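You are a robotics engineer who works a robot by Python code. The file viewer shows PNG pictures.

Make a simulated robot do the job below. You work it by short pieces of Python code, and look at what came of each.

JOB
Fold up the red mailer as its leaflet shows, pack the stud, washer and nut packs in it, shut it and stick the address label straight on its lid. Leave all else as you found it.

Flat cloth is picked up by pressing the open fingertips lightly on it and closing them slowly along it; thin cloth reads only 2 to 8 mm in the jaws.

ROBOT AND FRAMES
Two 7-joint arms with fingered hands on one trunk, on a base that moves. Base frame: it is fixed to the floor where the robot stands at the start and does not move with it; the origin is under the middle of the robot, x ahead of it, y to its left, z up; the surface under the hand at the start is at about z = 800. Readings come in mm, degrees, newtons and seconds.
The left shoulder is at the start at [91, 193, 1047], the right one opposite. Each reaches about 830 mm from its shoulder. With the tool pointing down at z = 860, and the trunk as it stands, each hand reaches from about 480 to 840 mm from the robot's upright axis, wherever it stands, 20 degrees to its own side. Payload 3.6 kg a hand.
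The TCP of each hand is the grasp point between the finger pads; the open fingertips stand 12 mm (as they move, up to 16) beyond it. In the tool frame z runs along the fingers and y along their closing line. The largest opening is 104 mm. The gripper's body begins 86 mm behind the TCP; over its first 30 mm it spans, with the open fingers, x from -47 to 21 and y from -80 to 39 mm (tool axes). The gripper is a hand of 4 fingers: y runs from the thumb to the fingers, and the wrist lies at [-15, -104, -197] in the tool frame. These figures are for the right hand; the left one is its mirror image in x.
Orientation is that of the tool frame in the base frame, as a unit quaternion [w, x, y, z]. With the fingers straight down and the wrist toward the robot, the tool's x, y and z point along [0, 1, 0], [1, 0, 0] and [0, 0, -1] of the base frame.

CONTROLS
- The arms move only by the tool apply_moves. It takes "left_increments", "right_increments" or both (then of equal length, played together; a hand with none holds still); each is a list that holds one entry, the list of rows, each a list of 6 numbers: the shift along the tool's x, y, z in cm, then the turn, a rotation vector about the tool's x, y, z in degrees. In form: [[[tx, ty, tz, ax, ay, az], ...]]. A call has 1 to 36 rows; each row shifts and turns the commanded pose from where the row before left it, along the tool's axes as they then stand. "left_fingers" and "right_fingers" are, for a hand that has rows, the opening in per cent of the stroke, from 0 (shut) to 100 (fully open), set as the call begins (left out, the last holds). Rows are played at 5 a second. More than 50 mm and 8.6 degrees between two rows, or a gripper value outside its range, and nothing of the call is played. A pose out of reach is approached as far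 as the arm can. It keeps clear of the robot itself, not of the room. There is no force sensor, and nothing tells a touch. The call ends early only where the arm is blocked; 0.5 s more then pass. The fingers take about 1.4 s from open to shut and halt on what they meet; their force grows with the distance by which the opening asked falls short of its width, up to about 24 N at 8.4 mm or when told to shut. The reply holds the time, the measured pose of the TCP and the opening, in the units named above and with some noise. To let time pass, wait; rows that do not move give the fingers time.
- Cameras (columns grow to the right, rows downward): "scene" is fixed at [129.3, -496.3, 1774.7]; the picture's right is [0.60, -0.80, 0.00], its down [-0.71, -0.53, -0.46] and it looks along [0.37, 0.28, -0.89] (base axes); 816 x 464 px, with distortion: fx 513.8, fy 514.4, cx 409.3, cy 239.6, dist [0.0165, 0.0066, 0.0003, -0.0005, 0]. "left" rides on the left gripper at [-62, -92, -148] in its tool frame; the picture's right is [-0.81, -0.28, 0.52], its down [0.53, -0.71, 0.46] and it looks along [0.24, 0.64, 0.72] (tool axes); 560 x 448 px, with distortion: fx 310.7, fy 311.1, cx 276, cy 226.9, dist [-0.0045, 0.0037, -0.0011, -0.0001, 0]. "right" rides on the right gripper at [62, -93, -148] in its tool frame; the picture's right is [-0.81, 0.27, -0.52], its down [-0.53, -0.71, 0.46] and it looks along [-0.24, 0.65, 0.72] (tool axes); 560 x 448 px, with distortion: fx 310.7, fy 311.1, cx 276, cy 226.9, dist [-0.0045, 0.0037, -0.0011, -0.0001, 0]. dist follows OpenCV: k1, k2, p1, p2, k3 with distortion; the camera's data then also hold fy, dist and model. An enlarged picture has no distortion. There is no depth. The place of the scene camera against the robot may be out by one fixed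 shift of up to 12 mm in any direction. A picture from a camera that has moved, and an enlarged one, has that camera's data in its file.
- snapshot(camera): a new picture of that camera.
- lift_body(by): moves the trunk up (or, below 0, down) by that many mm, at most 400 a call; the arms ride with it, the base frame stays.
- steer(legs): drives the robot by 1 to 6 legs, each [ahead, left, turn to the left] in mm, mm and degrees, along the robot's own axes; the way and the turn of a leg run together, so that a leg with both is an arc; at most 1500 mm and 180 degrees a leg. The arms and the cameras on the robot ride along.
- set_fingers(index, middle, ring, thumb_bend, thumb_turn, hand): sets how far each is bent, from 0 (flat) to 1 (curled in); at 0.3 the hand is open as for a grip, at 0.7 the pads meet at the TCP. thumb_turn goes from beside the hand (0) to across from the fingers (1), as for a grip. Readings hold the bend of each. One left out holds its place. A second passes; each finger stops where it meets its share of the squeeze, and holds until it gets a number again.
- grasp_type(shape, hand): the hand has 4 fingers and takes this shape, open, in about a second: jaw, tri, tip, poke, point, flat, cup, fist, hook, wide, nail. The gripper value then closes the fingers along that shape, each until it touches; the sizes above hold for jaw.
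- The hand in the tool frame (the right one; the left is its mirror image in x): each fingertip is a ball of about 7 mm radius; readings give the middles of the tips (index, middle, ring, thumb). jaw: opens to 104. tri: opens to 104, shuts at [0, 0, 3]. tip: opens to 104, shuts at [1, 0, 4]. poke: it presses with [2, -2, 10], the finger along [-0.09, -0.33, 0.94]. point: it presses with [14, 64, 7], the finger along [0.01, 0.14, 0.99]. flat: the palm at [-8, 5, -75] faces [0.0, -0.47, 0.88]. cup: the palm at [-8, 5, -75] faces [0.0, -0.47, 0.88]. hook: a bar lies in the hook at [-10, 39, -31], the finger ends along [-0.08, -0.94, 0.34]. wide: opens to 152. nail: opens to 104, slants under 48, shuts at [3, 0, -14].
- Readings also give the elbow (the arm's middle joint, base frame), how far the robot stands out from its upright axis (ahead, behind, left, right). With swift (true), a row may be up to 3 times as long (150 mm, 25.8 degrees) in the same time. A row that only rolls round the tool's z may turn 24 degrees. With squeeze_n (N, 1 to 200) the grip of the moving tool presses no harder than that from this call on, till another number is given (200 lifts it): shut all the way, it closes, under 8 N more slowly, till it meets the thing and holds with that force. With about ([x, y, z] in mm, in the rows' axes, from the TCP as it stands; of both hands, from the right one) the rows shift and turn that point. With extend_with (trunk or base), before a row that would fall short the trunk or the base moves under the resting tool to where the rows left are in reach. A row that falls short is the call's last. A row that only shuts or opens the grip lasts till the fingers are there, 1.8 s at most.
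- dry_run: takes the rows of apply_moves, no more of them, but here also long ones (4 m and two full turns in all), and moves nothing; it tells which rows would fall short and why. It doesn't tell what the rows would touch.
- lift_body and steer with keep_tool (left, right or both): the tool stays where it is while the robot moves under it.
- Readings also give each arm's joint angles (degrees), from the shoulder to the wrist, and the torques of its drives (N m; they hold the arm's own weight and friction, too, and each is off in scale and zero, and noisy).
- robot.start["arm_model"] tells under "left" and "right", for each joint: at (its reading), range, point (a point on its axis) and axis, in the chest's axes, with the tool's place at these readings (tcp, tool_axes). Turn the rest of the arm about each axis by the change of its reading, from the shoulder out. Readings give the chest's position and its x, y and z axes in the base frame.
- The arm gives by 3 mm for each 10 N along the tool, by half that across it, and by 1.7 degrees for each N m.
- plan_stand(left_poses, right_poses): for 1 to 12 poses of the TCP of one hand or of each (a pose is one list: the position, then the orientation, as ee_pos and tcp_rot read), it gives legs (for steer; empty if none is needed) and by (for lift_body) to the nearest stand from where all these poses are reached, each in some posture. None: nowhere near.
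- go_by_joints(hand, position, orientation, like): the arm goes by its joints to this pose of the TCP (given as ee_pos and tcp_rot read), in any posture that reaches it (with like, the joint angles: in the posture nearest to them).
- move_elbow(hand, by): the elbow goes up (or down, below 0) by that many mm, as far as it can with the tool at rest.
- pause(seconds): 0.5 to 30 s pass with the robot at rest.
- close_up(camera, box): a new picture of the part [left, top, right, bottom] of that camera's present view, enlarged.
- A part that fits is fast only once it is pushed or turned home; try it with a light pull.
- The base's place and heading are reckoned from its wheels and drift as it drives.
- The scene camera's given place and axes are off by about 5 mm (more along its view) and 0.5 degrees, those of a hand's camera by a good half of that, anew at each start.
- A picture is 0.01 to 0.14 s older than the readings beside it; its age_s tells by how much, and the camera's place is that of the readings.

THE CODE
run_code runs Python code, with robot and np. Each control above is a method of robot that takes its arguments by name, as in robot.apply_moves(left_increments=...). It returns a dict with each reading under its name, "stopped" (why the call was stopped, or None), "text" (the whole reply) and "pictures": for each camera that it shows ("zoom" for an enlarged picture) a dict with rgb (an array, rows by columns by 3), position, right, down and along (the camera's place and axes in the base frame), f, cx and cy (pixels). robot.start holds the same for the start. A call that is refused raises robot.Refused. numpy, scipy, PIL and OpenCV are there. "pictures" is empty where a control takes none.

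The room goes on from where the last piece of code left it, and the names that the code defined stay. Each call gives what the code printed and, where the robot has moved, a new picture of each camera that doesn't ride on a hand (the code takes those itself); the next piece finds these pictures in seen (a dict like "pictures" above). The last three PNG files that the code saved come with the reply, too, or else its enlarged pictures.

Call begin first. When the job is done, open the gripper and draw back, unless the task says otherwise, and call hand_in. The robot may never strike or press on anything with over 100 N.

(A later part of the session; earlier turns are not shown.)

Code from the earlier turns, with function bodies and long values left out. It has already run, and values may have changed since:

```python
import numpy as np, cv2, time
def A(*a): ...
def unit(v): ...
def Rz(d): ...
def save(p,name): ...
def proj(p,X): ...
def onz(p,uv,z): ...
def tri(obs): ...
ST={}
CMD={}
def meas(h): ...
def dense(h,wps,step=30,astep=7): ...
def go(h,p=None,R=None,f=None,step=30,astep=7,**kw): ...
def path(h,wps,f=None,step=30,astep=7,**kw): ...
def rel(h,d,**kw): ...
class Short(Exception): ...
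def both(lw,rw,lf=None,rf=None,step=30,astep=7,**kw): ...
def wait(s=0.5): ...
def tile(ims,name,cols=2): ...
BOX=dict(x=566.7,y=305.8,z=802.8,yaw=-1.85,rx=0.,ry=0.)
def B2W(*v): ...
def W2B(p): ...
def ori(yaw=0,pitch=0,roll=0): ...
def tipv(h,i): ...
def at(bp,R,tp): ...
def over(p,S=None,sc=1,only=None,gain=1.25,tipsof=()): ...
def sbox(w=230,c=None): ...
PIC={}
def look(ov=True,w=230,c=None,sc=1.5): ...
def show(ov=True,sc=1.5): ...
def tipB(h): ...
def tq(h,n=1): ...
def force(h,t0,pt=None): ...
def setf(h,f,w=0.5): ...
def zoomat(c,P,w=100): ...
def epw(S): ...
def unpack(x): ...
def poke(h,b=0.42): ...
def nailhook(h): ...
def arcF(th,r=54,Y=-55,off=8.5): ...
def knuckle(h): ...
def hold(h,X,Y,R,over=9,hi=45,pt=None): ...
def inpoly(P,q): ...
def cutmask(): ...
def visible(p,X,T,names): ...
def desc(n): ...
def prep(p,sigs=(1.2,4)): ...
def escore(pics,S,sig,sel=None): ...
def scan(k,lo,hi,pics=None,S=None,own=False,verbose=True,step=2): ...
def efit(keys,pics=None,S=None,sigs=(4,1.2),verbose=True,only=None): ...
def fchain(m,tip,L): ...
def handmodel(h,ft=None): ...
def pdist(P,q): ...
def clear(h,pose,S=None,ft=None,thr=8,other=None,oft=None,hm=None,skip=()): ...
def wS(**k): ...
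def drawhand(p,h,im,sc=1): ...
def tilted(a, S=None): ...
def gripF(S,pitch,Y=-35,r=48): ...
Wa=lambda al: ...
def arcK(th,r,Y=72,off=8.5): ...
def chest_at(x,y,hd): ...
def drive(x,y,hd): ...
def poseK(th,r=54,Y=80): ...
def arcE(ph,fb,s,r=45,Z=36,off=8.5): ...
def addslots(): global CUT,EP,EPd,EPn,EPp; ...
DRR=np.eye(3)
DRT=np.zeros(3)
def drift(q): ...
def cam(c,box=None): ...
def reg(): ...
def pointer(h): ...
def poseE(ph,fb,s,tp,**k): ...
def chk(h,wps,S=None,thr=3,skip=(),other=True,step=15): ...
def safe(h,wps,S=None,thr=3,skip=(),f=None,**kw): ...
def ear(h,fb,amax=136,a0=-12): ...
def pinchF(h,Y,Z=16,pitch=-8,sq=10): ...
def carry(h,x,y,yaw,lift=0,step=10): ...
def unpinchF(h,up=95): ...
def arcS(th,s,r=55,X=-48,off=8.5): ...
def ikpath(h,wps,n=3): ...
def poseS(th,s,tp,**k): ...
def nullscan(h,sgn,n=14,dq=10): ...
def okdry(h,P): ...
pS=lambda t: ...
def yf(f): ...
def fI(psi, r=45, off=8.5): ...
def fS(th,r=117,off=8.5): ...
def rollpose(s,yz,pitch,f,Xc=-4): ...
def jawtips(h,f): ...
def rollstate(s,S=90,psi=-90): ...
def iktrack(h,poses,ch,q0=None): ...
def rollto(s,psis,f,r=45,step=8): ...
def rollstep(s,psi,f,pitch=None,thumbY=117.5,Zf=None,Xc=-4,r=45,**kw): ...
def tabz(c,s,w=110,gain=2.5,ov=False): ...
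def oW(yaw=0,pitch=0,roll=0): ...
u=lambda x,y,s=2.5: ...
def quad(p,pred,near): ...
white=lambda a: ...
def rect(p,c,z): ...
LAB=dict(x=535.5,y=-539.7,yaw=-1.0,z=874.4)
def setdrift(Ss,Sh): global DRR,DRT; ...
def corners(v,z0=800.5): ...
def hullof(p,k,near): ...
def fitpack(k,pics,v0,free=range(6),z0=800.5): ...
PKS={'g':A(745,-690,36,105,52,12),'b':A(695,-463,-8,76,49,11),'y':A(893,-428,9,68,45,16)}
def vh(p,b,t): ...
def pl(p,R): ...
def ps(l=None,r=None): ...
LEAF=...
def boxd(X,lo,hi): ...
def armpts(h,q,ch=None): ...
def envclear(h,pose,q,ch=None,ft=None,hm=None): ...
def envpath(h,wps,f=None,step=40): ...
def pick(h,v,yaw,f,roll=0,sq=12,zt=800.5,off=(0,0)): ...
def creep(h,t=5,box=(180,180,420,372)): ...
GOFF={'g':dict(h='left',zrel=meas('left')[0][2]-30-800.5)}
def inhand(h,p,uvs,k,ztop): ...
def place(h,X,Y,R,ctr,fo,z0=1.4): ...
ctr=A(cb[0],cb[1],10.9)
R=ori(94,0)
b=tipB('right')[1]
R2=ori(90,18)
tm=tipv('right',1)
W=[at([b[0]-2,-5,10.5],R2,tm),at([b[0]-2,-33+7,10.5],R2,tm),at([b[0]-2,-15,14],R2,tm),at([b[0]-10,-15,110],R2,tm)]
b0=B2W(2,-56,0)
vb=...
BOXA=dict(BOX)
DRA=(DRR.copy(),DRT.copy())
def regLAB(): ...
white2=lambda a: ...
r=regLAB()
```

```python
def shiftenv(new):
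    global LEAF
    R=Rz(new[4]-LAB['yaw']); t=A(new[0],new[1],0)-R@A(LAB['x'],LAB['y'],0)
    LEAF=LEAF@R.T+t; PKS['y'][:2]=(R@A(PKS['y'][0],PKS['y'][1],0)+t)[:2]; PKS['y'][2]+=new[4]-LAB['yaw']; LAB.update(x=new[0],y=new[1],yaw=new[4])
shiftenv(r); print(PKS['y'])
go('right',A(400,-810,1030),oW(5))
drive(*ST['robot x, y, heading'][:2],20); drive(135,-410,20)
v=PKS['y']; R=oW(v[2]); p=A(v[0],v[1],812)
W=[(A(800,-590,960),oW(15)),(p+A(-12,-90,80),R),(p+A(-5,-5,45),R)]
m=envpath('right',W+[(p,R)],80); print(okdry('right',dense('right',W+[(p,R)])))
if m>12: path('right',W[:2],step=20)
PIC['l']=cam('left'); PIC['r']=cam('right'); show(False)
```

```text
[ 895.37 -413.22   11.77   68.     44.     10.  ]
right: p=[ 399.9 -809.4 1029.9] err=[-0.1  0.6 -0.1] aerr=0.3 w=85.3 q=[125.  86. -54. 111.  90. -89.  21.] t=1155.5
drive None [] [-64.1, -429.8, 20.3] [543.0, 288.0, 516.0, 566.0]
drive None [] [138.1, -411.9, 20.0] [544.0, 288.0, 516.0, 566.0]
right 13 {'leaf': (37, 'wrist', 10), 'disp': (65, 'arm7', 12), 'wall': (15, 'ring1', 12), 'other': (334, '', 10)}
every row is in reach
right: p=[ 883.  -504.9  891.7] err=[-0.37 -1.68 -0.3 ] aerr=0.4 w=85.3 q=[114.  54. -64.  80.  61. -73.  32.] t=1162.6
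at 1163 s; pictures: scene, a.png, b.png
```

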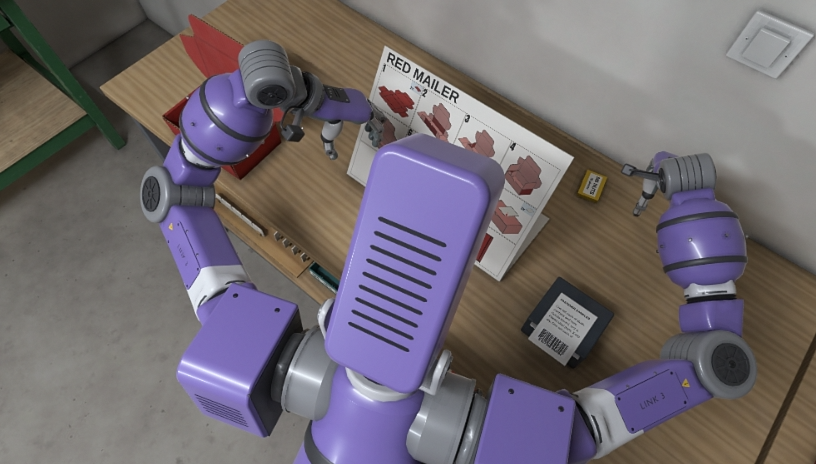

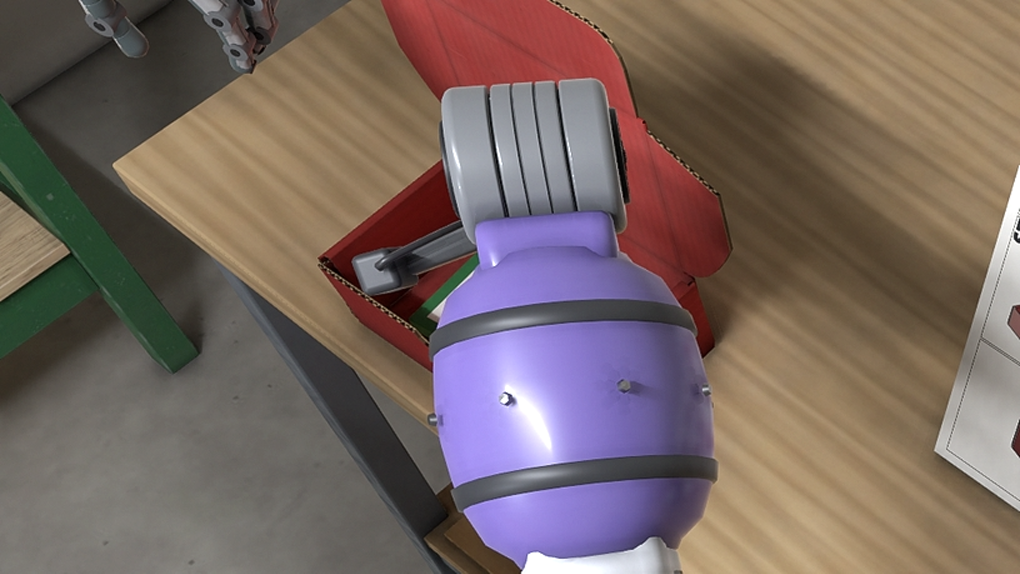

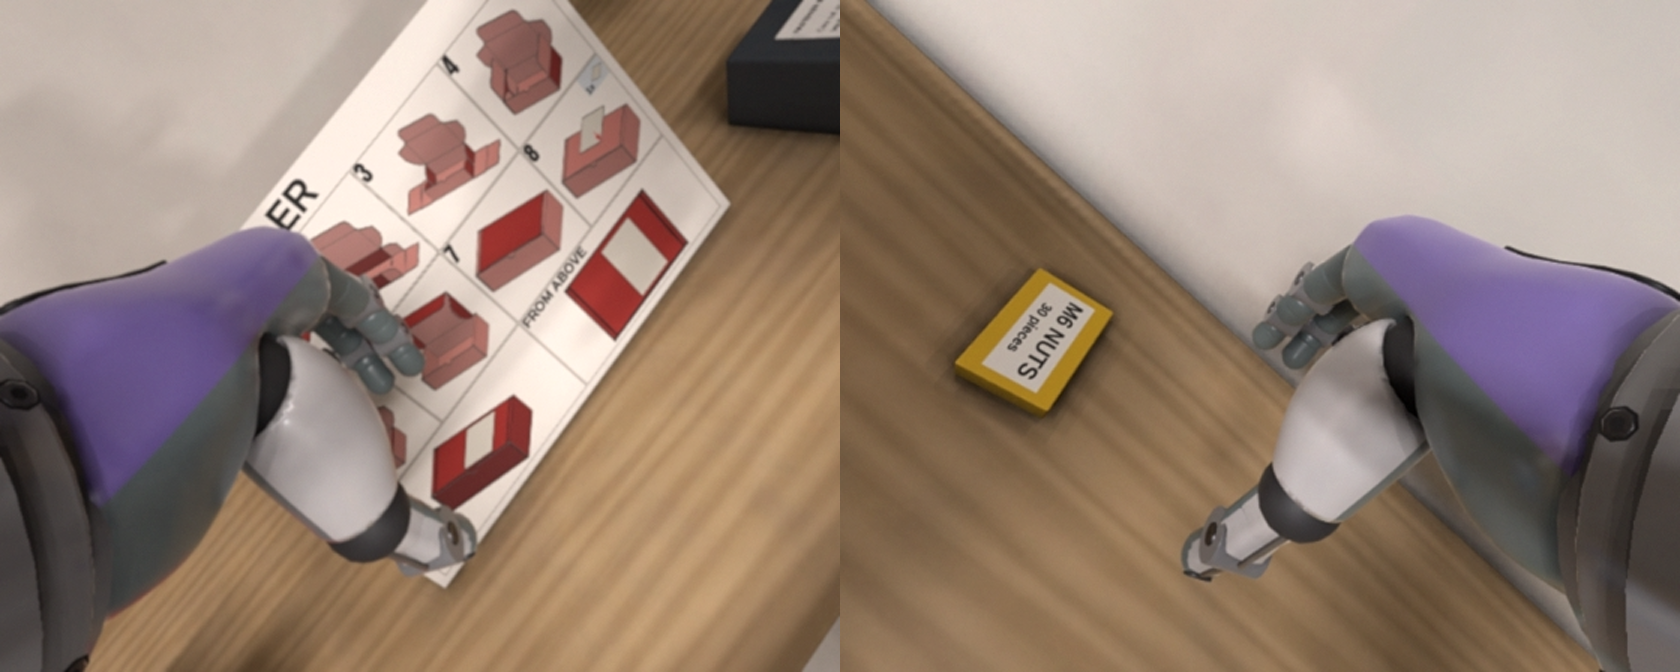

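```python
LF=zoomat('left',A(620,-300,880),200)
v=fitpack('y',[zoomat('right',A(895,-413,805),160)],PKS['y'],free=range(5))
print('wall',onz(PIC['r'],u(30,3,1.5),800.5),onz(PIC['r'],u(450,385,1.5),800.5))
print('leaf corner',onz(PIC['l'],u(729,203,1.5),802.4),LEAF[np.argmin(LEAF[:,1]+LEAF[:,2])])
R=oW(v[2]); p=A(v[0],v[1],812)
if np.abs(v[:2]-PKS['y'][:2]).max()<12:
    path('right',[(p+A(-3,-3,45),R)],step=15)
    pick('right',v,v[2],80,zt=799.7,off=(2.5,0))
    GOFF['y']=dict(h='right',zrel=meas('right')[0][2]-800.5)
    rel('right',(0,0,25),step=8); print(ST['right_grip_width'])
    a,b=creep('right',6,(140,180,380,372)); a2,b2=creep('right',6,(140,180,380,372)); tile([a,b,b2],'c.png',cols=3)
```

```text
y [ 897.6 -404.9   12.5   69.8   45.9   10. ] med 0.14
wall [ 996.36 -175.28  800.5 ] [ 998.08 -537.71  800.5 ]
leaf corner [ 577.53 -381.31  802.4 ] [ 574.81 -383.06  800.  ]
right: p=[ 893.9 -408.8  856.1] err=[-0.73 -0.87 -0.9 ] aerr=0.5 w=85.3 q=[115.  40. -69.  72.  55. -71.  39.] t=1164.4
tips z [808.2 809.1 811.9 809.7] [0.5 0.1 0.3]
tips z [808.8 809.7 812.5 810. ] [ 0.5 -1.1  1.4]
w 64.6 tips z [807.1 808.2 812.5 809. ] [[6.2, 36.6, 4.6], [-11.0, 38.8, 3.6], [-28.2, 38.0, -0.7], [-0.3, -41.8, 2.9]]
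right: p=[ 896.3 -402.9  835.8] err=[-0.79 -0.41 -0.9 ] aerr=0.4 w=64.7 q=[114.  39. -70.  71.  54. -69.  40.] t=1170.4
64.7
flow on white [0. 0.] 0.7333348 64.4
flow on white [ 0. -0.] 0.6301199 64.6
at 1182 s; pictures: scene, c.png
```

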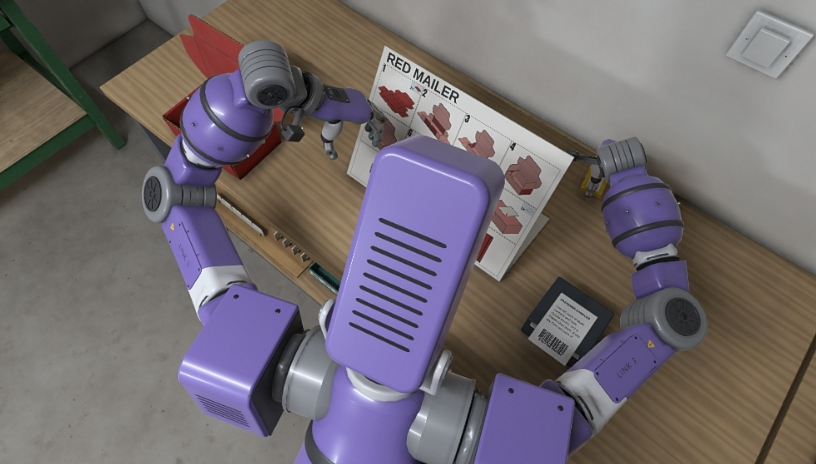

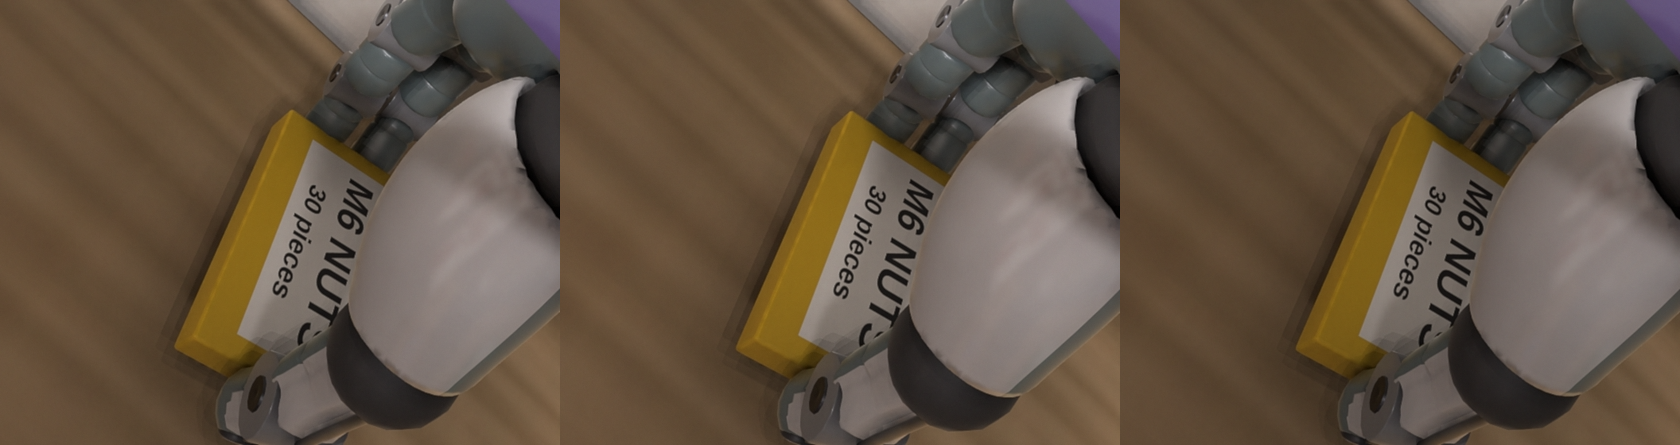

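```python
W=[(CMD['right'][0]+A(-10,-95,40),None),(A(800,-590,960),oW(15)),(A(690,-620,1030),oW(25))]
if envpath('right',W)>12: path('right',W,step=20)
else: raise Short('env')
drive(-40,-430,20); print(meas('right')[0],meas('left')[0])
drive(-40,-430,0); print(meas('right')[0],meas('left')[0],ST['right_grip_width'])
go('right',A(450,-640,1030),oW(20),step=20)
drive(-40,340,0); drive(-110,360,0); print(ST['right_grip_width'])
both([(A(420,510,1000),oW(-55))],[(A(430,170,1000),oW(35))],step=20)
DRR,DRT=DRA; BOX.update(BOXA)
look(w=300); reg(); PIC['s']=cam('scene',sbox(300)); show()
```

```text
right 11 {'leaf': (53, 'wrist', 0), 'disp': (86, 'arm7', 0), 'wall': (20, 'ring1', 0), 'other': (350, '', 0)}
right: p=[ 691.  -621.9 1031.2] err=[ 1.  -1.9  1.2] aerr=0.3 w=64.5 q=[122.  88. -50. 113.  91. -88.  21.] t=1187.1
drive None [] [-43.9, -428.9, 20.2] [544.0, 288.0, 517.0, 566.0]
[ 510.4 -637.5 1029.9] [ 330.9  -83.5 1047.4]
drive None [] [-39.2, -427.8, -0.6] [543.0, 288.0, 517.0, 566.0]
[ 405.8 -821.4 1030.1] [ 434.9 -237.9 1048. ] 64.5
right: p=[ 450.6 -639.1 1029.1] err=[ 0.6  0.9 -0.9] aerr=0.6 w=64.3 q=[125.  61. -52. 118.  85. -93.  35.] t=1193.4
drive None [] [-50.1, 356.7, 1.1] [562.0, 288.0, 517.0, 529.0]
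drive None [] [-107.3, 354.6, 0.1] [562.0, 288.0, 517.0, 529.0]
64.4
left: p=[ 418.9  507.6 1000.5] err=[-1.1 -2.4  0.5] aerr=0.2 w=62.9 q=[111.  45. -40. 103.  90. -94.  -2.] t=1203.7
right: p=[430.  170.4 999. ] err=[ 0.   0.4 -1. ] aerr=0.2 w=64.4 q=[120.  55. -54. 107.  86. -85.  15.] t=1203.7
efit {'x': 477.5, 'y': 337.0, 'yaw': 2.6} score 53
efit {'x': 462.5, 'y': 344.4, 'yaw': 3.3} score 113
at 1204 s; pictures: scene, a.png, b.png
```

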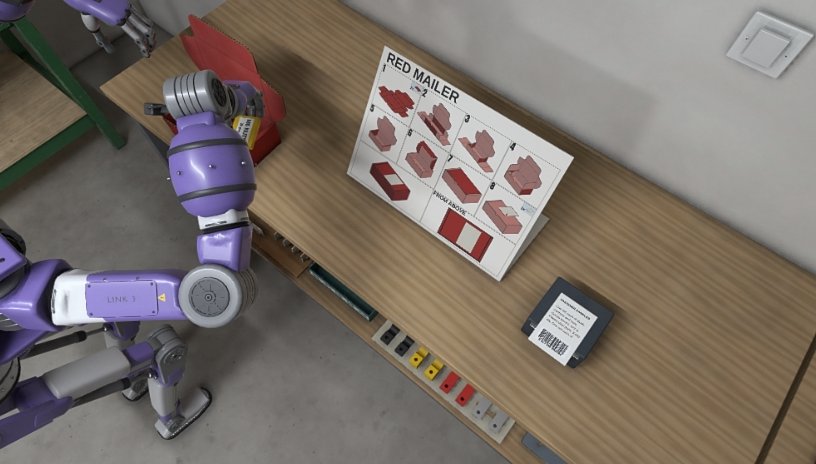

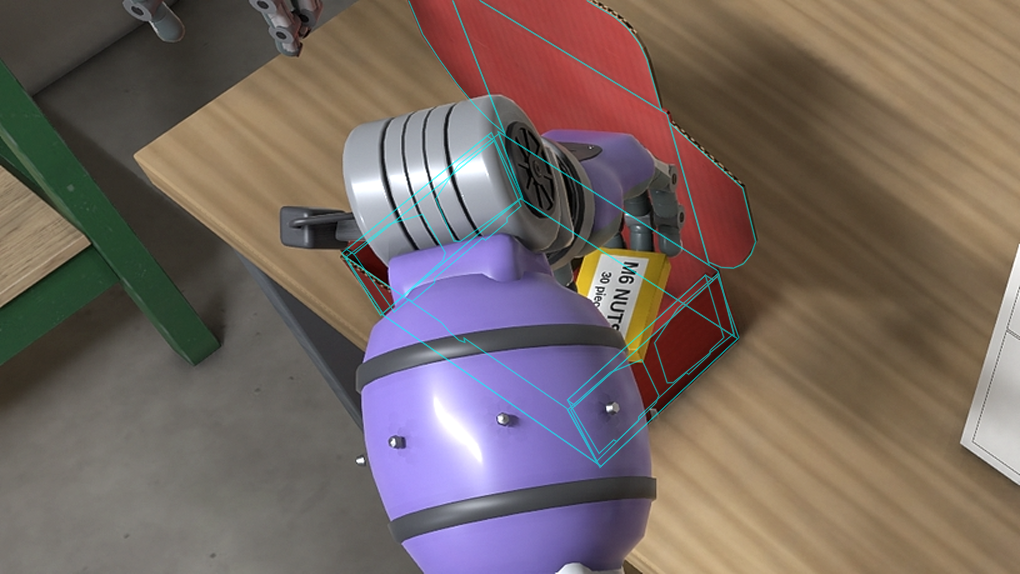

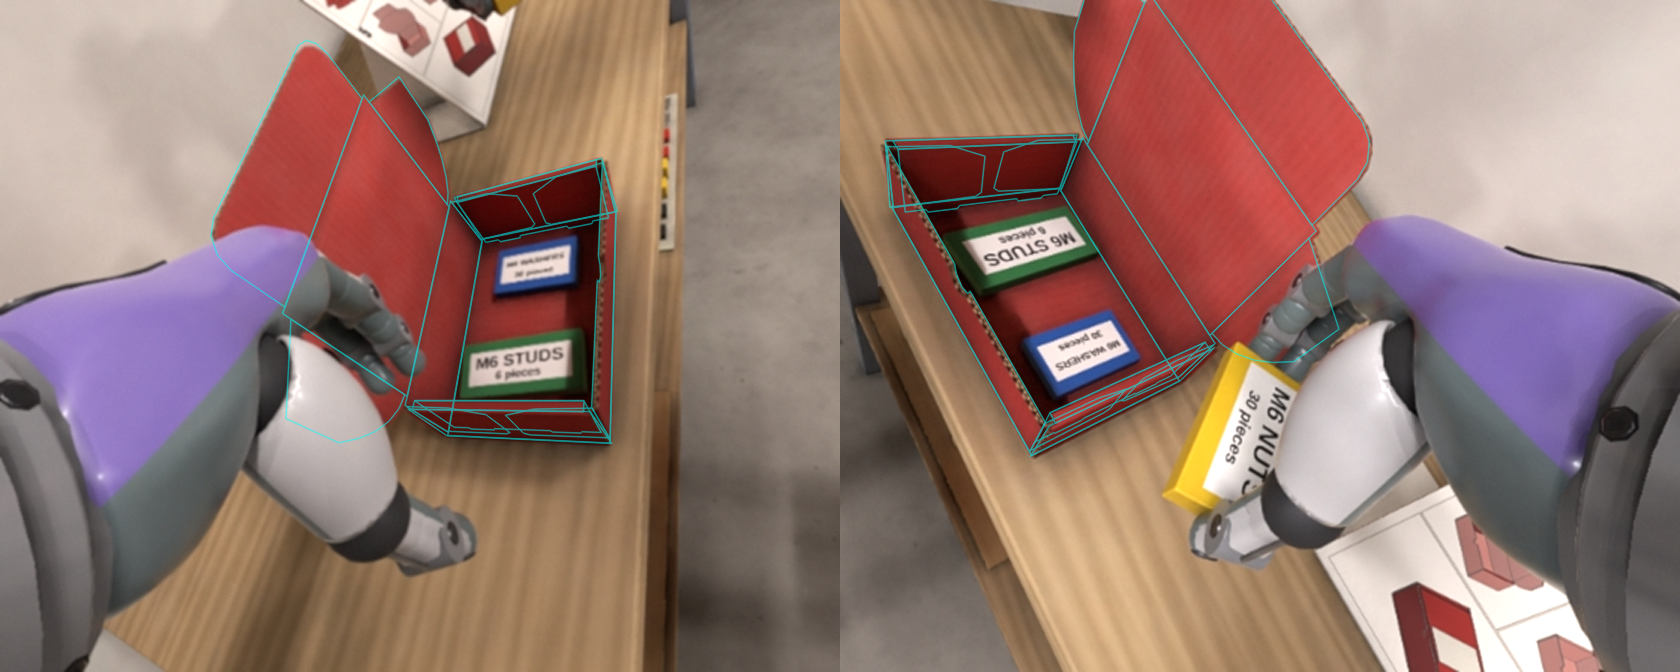

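```python
a,Rm=meas('right'); zt=GOFF['y']['zrel']-10
c=[Rm.T@(onz(PIC['r'],x,a[2]-zt)-a) for x in (u(402,343,1.5),u(336,482,1.5))]; print(np.round(c,1),np.linalg.norm(c[0]-c[1]),GOFF['y'])
d=unit(c[0]-c[1]); cy=(c[0]+c[1])/2+A(-d[1],d[0],0)*22.9; ay=np.degrees(np.arctan2(d[0],d[1])); print(cy,ay)
for k,X,Y,yw,dm in(('g',5.6,47.7,5.5,(102.5,50,11)),('b',1.6,-54,1.5,(75,48,10.4))):
    g0=B2W(X,Y,0); vv=fitpack(k,[zoomat('right',g0,160)],A(g0[0],g0[1],BOX['yaw']+yw,*dm),free=range(3),z0=804); print(np.array([W2B(x) for x in corners(vv)[1::2]])[:,:2].round(1).tolist())
ctr=A(cy[0],cy[1],GOFF['y']['zrel']); R=ori(3-ay,0)
for X in(-10,-8,-6): print(X,clear('right',at([X,-5,1.4],R,ctr),thr=9,skip=('B','table')))
W=[at([-14,-8,150],R,ctr),at([-8,-5,85],R,ctr),at([-8,-5,20],R,ctr)]
print(okdry('right',dense('right',W))); safe('right',W,thr=2.5,step=20,skip=('B',))
look(w=300)
```

```text
[[ 17.3  35.6   1.4]
 [ 20.6 -33.7   1.2]] 69.4260861546658 {'h': 'right', 'zrel': np.float64(11.299999999999955)}
[-3.89 -0.12  1.29] -2.714425458027119
g [469.2 394.1  10.2 102.5  50.   11. ] med 0.69
[[-38.4, 18.2], [-44.4, 67.8], [63.4, 30.5], [57.4, 80.2]]
b [467.4 290.    3.8  75.   48.   10.4] med 0.67
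[[-35.5, -79.0], [-36.0, -31.0], [39.5, -78.2], [39.0, -30.3]]
-10 {'F:thumb0': 6.2, 'F:thumb2': 4.8, 'F:thumb1': 2.8}
-8 {'F:thumb0': 8.0, 'F:thumb2': 6.8, 'F:thumb1': 4.8}
-6 {'F:thumb2': 8.8, 'F:thumb1': 6.8, 'K:ring1': 8.8, 'K:middle1': 8.4}
every row is in reach
right: p=[452.8 342.  834.8] err=[-1.53 -0.86  0.9 ] aerr=0.1 w=65.6 q=[112.  28. -77. 108.  46. -86.  67.] t=1207.4
at 1207 s; pictures: scene, a.png, b.png
```

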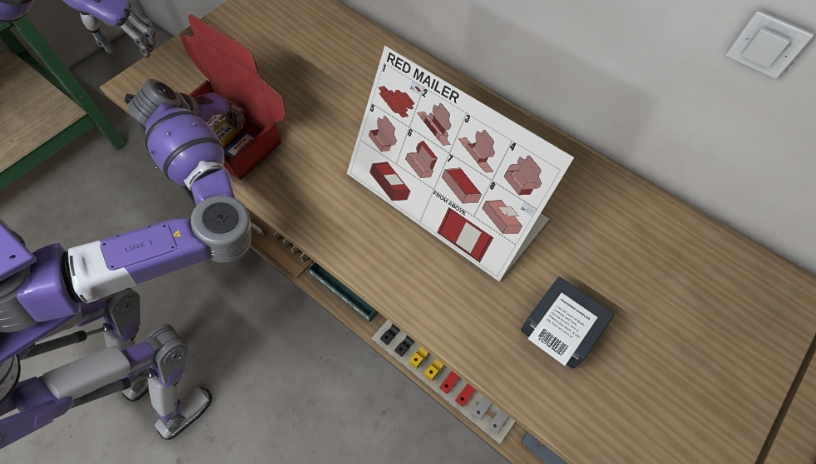

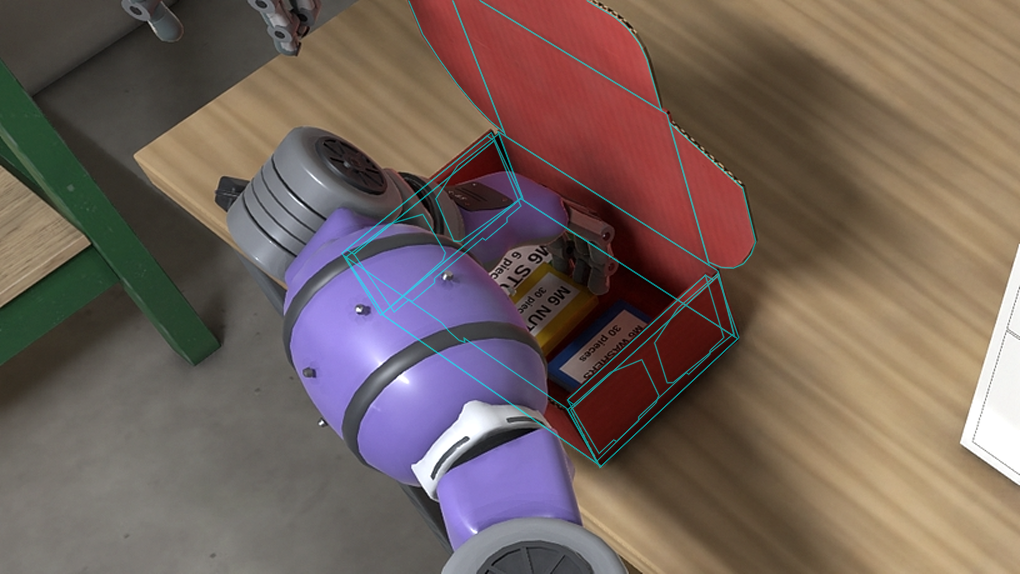

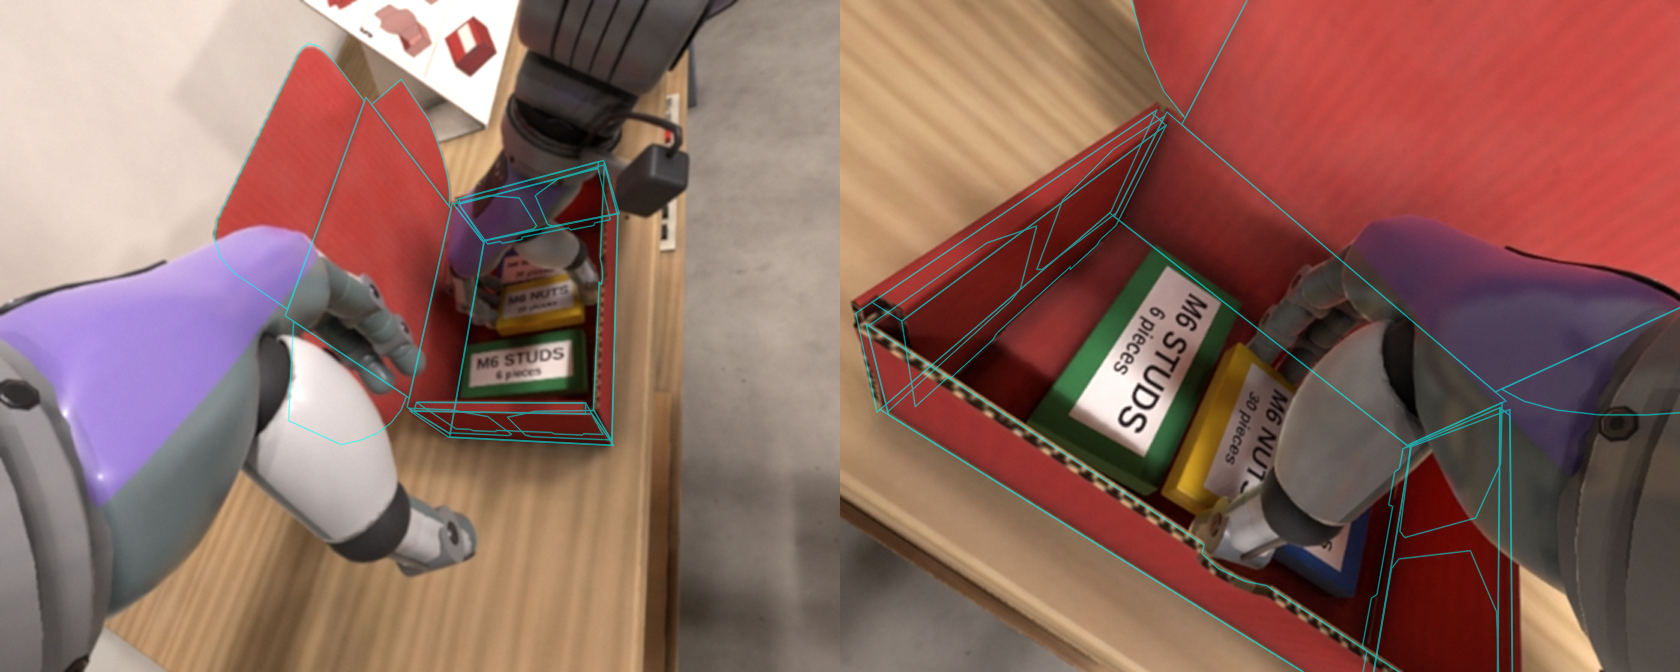

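```python
X,Y=-6,-4
go('right',*at([X,Y,15],R,ctr),quiet=True); t0=tq('right')
for z in (9,4,1.5,0,-1.5):
    go('right',*at([X,Y,1.4+z],R,ctr),quiet=True); F=force('right',t0); pz=W2B(meas('right')[0]+meas('right')[1]@ctr); print(z,F.round(1),pz.round(1))
    if F[2]>2.0: break
PIC['r']=cam('right'); a=PIC['r']
if pz[2]<5:
    go('right',None,None,f=72,quiet=True,squeeze_n=200); wait(1.5); print('open',ST['right_grip_width'])
    path('right',[(CMD['right'][0]+A(0,0,25),None)],step=8,quiet=True); safe('right',[at([X-4,Y,110],R,ctr)],thr=1,step=20,skip=('B',))
    safe('right',[at([-50,-170,190],ori(45,0),ctr)],thr=3)
look(w=300)
```

```text
9 [1.3 0.9 2.5] [-7.2 -5.1 11.3]
at 1209 s; pictures: scene, a.png, b.png
```

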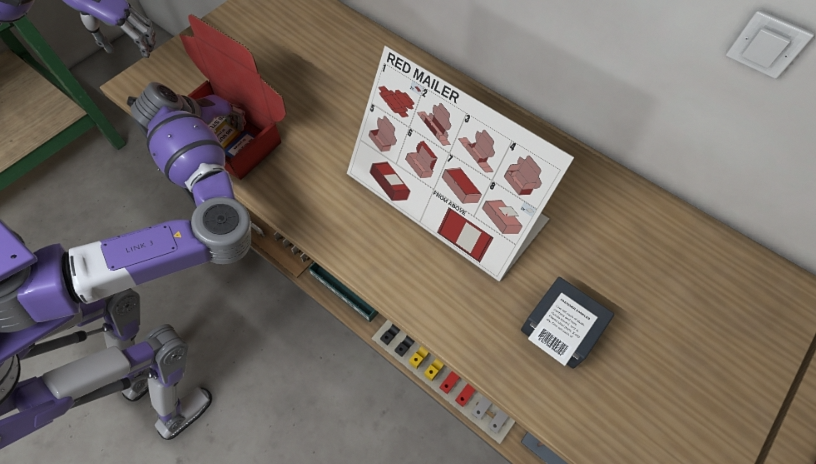

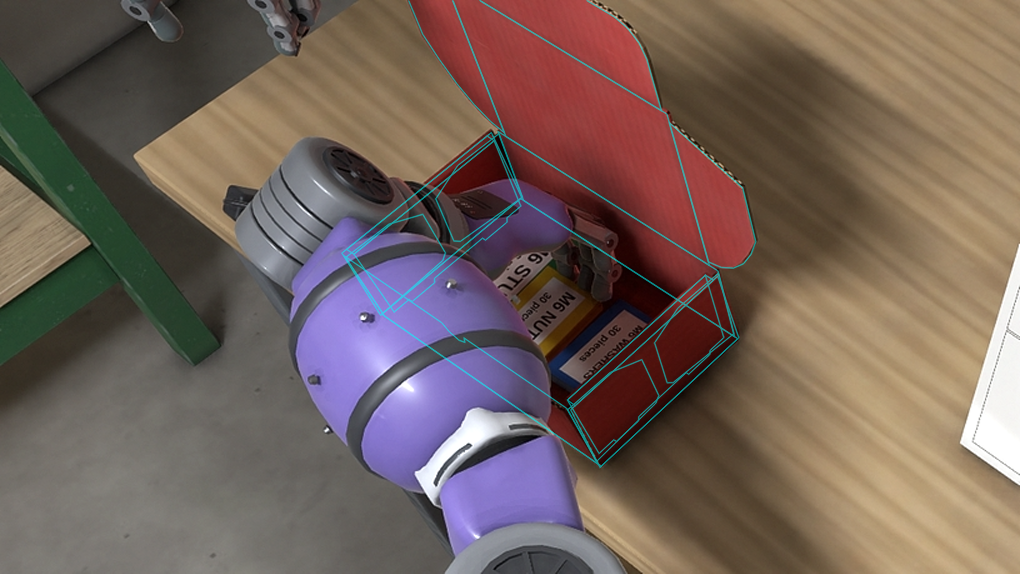

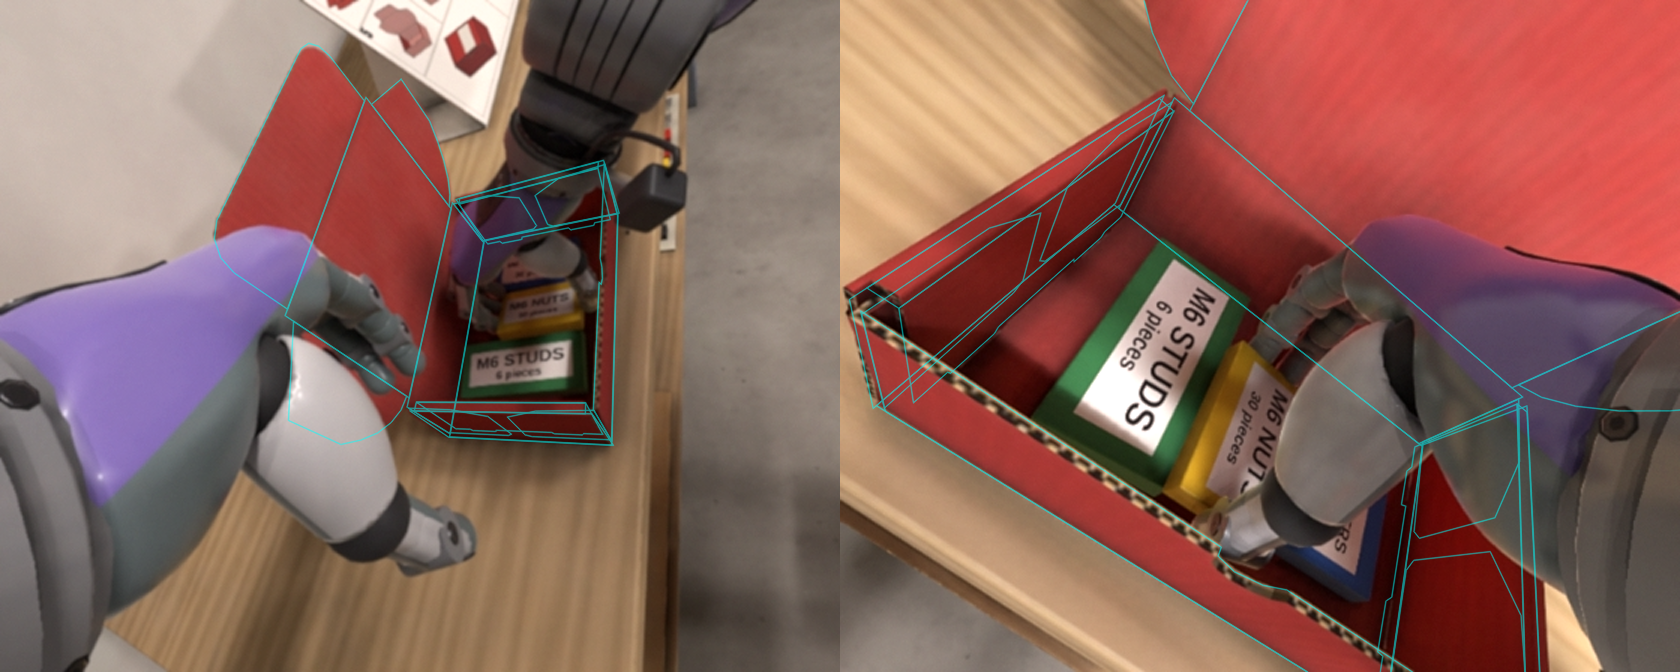

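```python
R=ori(5-ay,0); X,Y=-5,-5.5
go('right',*at([X,Y,15],R,ctr),quiet=True); go('right',*at([X,Y,13],R,ctr),quiet=True); t0=tq('right')
for z in (8,4,1.5,0,-1.5):
    go('right',*at([X,Y,1.4+z],R,ctr),quiet=True); F=force('right',t0); pz=W2B(meas('right')[0]+meas('right')[1]@ctr); print(z,F.round(1),pz.round(1))
    if F[2]>3.5: break
look(w=300)
```

```text
8 [0.8 0.2 2.1] [-6.4 -5.6 10. ]
4 [0.6 0.2 4.2] [-5.8 -4.3  7.6]
at 1211 s; pictures: scene, a.png, b.png
```

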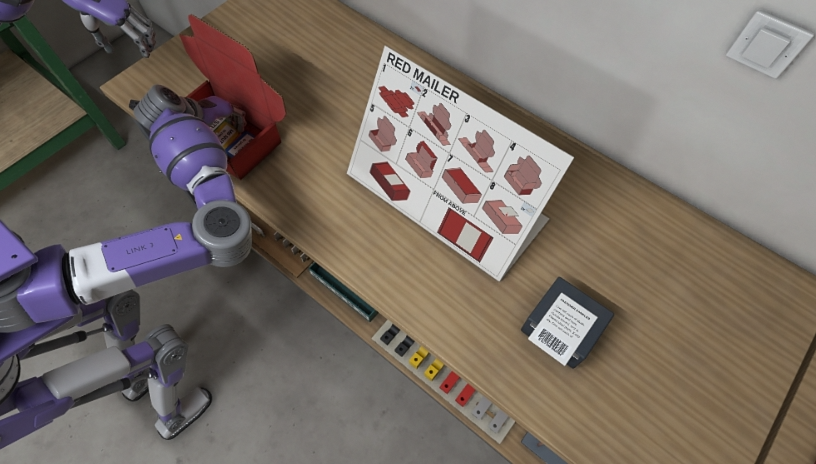

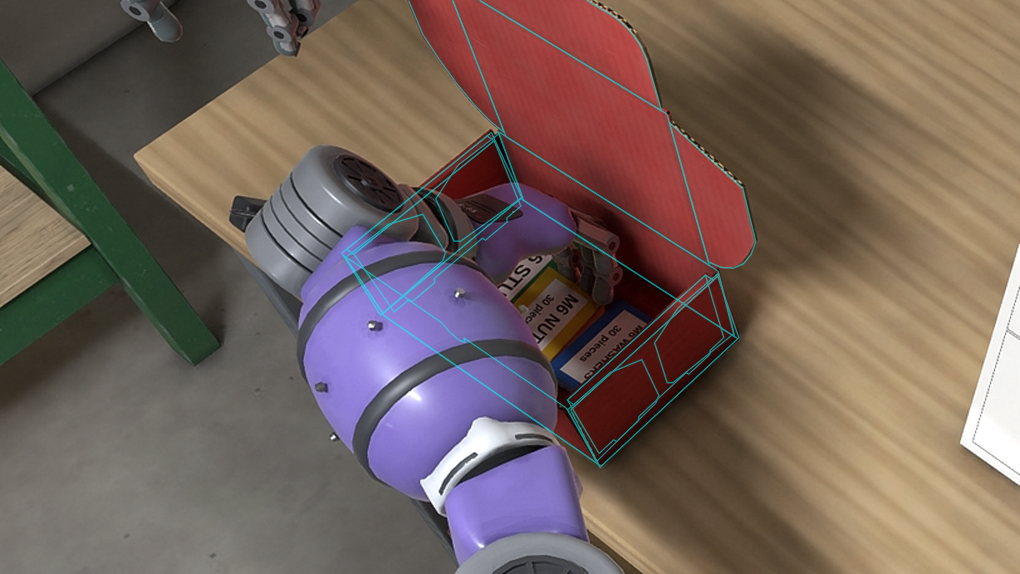

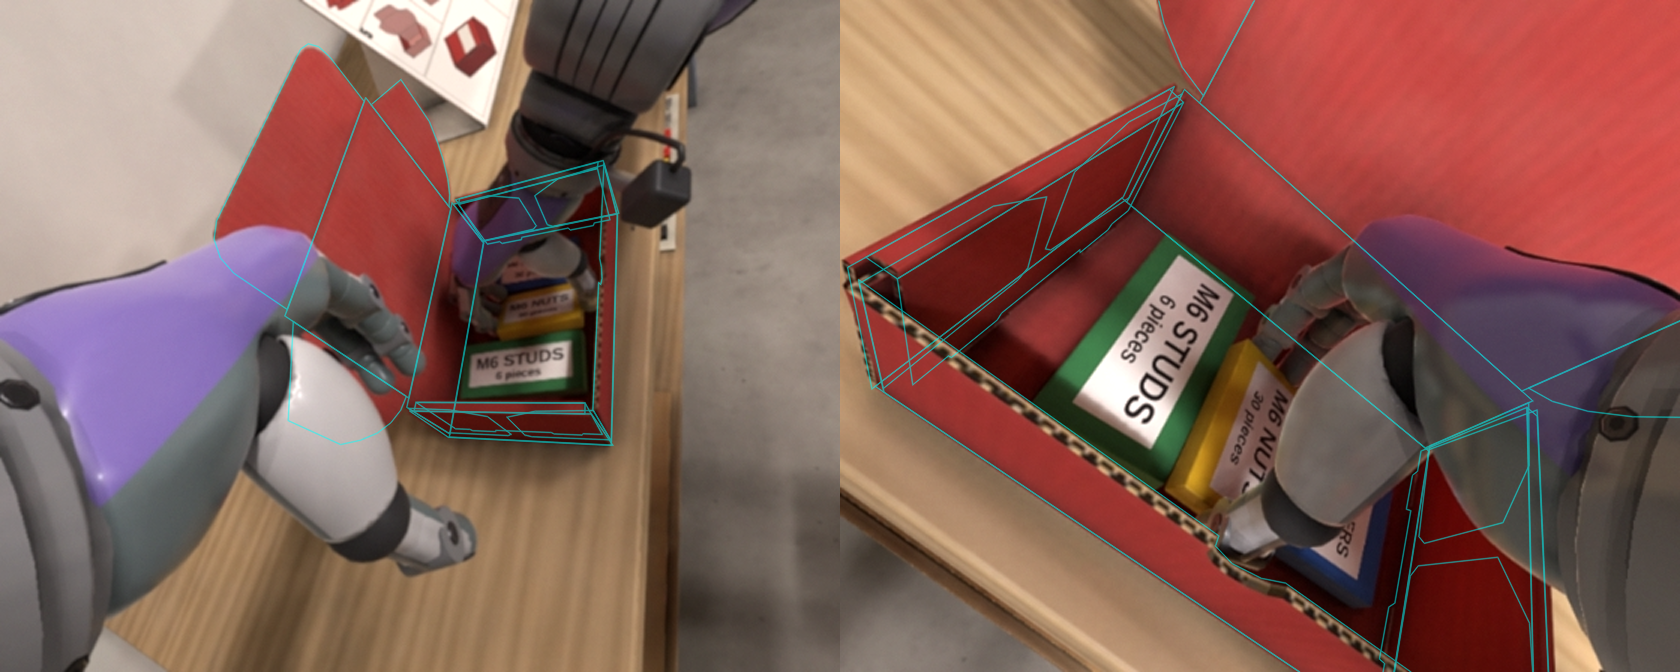

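```python
Y=-10
go('right',*at([X,Y,7.5],R,ctr),step=2,quiet=True); print(force('right',t0).round(1))
for z in (4,2,0.5,-1):
    go('right',*at([X,Y,1.4+z],R,ctr),quiet=True); F=force('right',t0); pz=W2B(meas('right')[0]+meas('right')[1]@ctr); print(z,F.round(1),pz.round(1))
    if F[2]>4.5: break
im=cam('right')
go('right',None,None,f=72,quiet=True,squeeze_n=200); wait(1.5); print('open',ST['right_grip_width'])
path('right',[(CMD['right'][0]+A(0,0,25),None)],step=8,quiet=True); safe('right',[at([X-4,Y,110],R,ctr)],thr=1,step=20,skip=('B',))
safe('right',[at([-50,-170,190],ori(45,0),ctr)],thr=3)
look(w=300); tile([over(zoomat('left',B2W(0,0,5),220),only=['none'],gain=1.6,sc=1.5),over(zoomat('right',B2W(0,0,5),220),only=['none'],gain=1.6,sc=1.5)],'c.png')
```

```text
[0.5 1.4 0.5]
4 [0.4 0.5 3.4] [-6.2 -8.7  6.3]
2 [0.9 1.5 5.4] [-5.8 -9.5  6.8]
open 72.5
right: p=[453.  337.  923.7] err=[-0.48 -0.79 -0.2 ] aerr=0.1 w=75.0 q=[120.  28. -71. 107.  57. -91.  62.] t=1218.4
right: p=[ 419.9  174.3 1001.6] err=[ 0.48 -0.26 -2.3 ] aerr=0.4 w=75.0 q=[120.  55. -54. 104.  94. -84.   0.] t=1220.3
at 1220 s; pictures: scene, a.png, b.png, c.png
```

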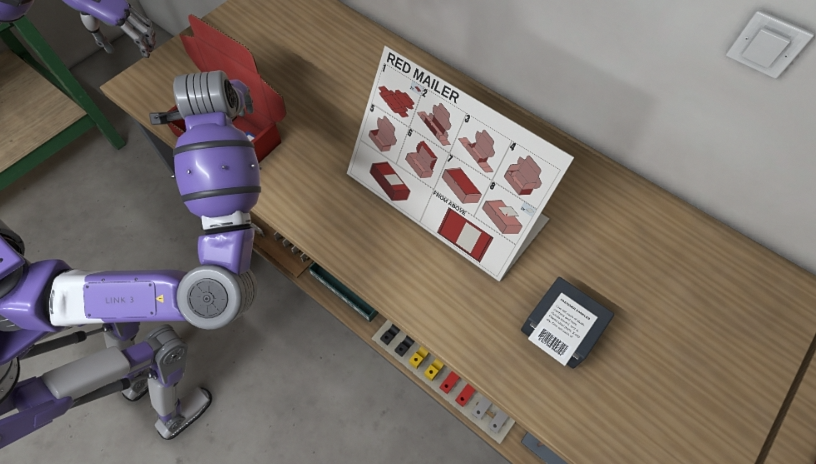

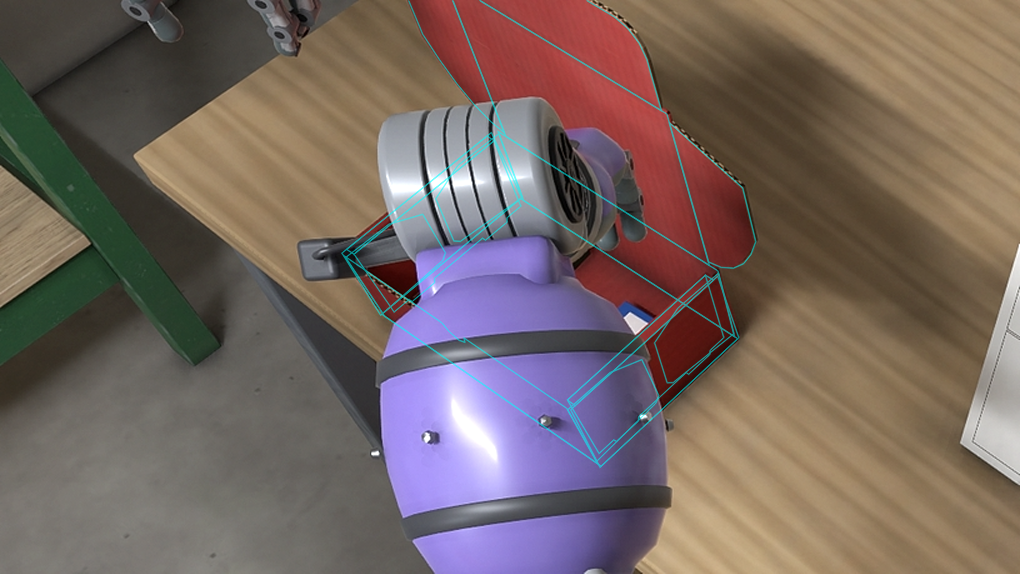

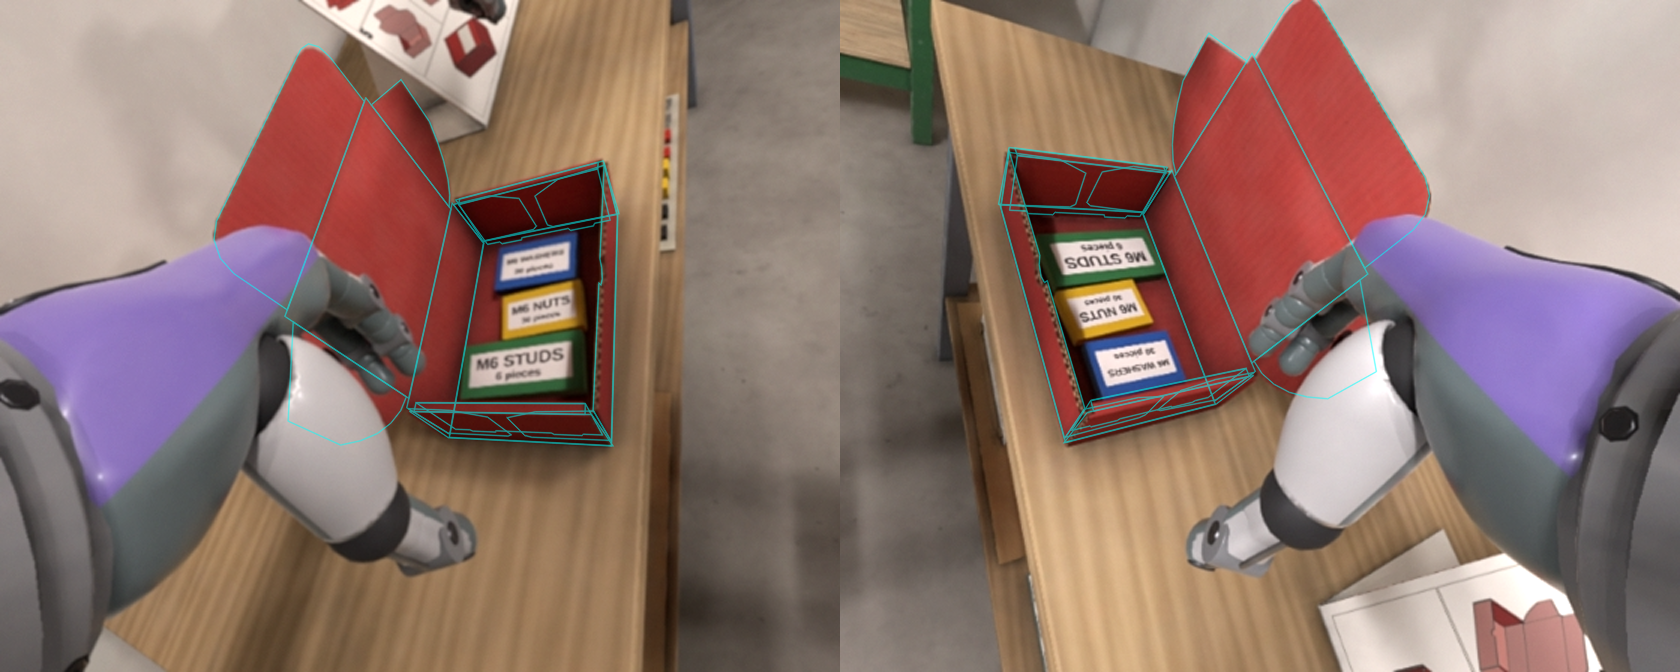

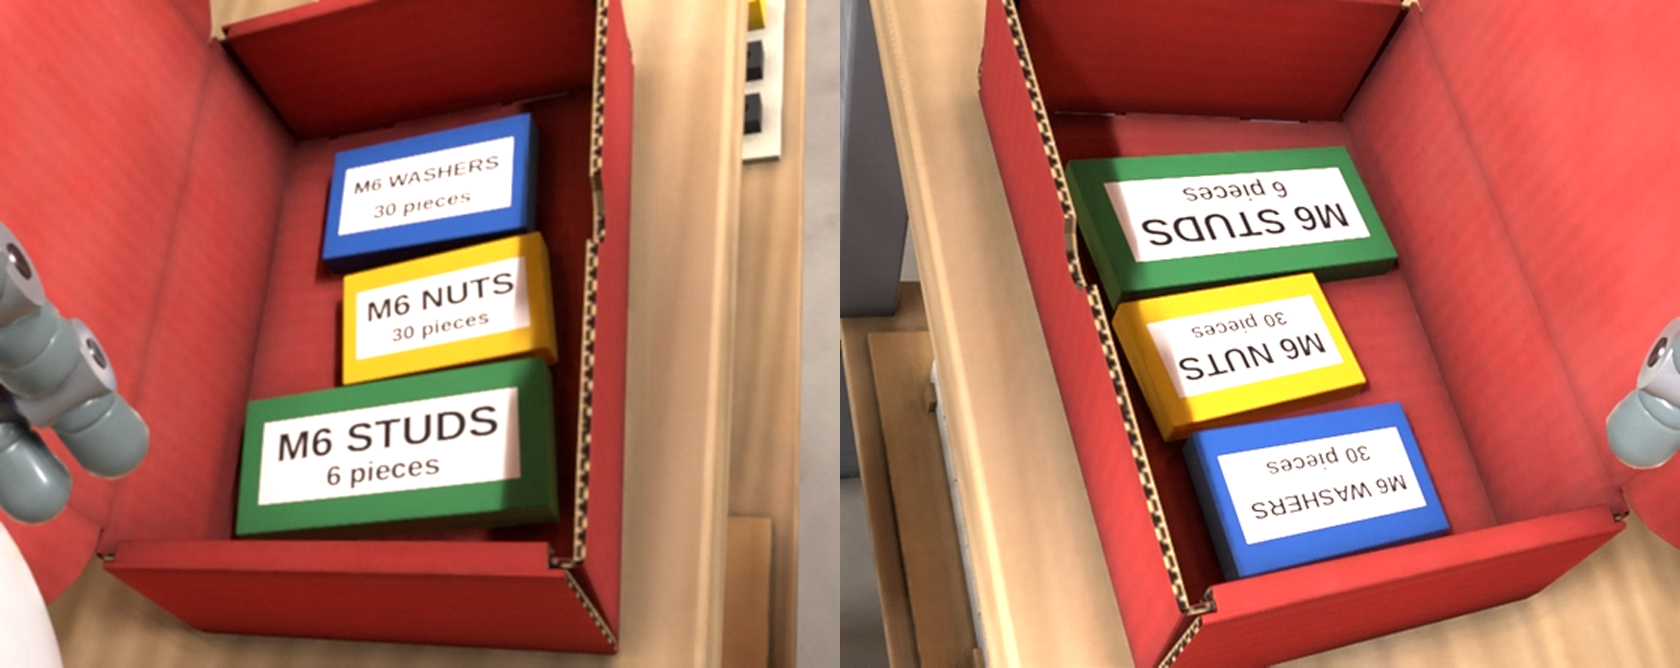

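```python
zl=zoomat('left',B2W(0,0,5),220); zr=zoomat('right',B2W(0,0,5),220)
prs={'y_bR':((358,282),(1342-840,366)),'y_bL':((356,359),(1310-840,293)),'y_fL':((520,336),(1144-840,322)),'y_fR':((522,256),(1182-840,398)),
'b_bR':((346,168),(1423-840,509)),'b_bL':((338,236),(1390-840,427)),'b_fL':((512,206),(1218-840,453)),'g_bR':((265,420),(1370-840,238)),'g_fR':((516,386),(1143-840,261))}
for k,(a,b) in prs.items():
    X,r=tri([(zl,u(*a,1.5)),(zr,u(*b,1.5))]); print(k,W2B(X).round(1),r.round(1))
save(np.zeros((4,4,3),np.uint8),'a.png')
```

```text
y_bR [ 21.4 -19.2  13.5] [0.6 0.6]
y_bL [19.5 11.6 11.7] [0.1 0.1]
y_fL [-37.    6.5   8.2] [1.5 1.5]
y_fR [-35.  -23.6  10.8] [0. 0.]
b_bR [ 34.3 -75.   10.4] [0.8 0.8]
b_bL [ 33.2 -43.1  10.4] [0.9 0.9]
b_fL [-30.1 -44.5  11.7] [0.5 0.5]
g_bR [50.8 33.8 12.1] [0.1 0.1]
g_fR [-35.6  26.7  12.4] [0.9 0.9]
at 1220 s; pictures: none, as the robot has not moved
```

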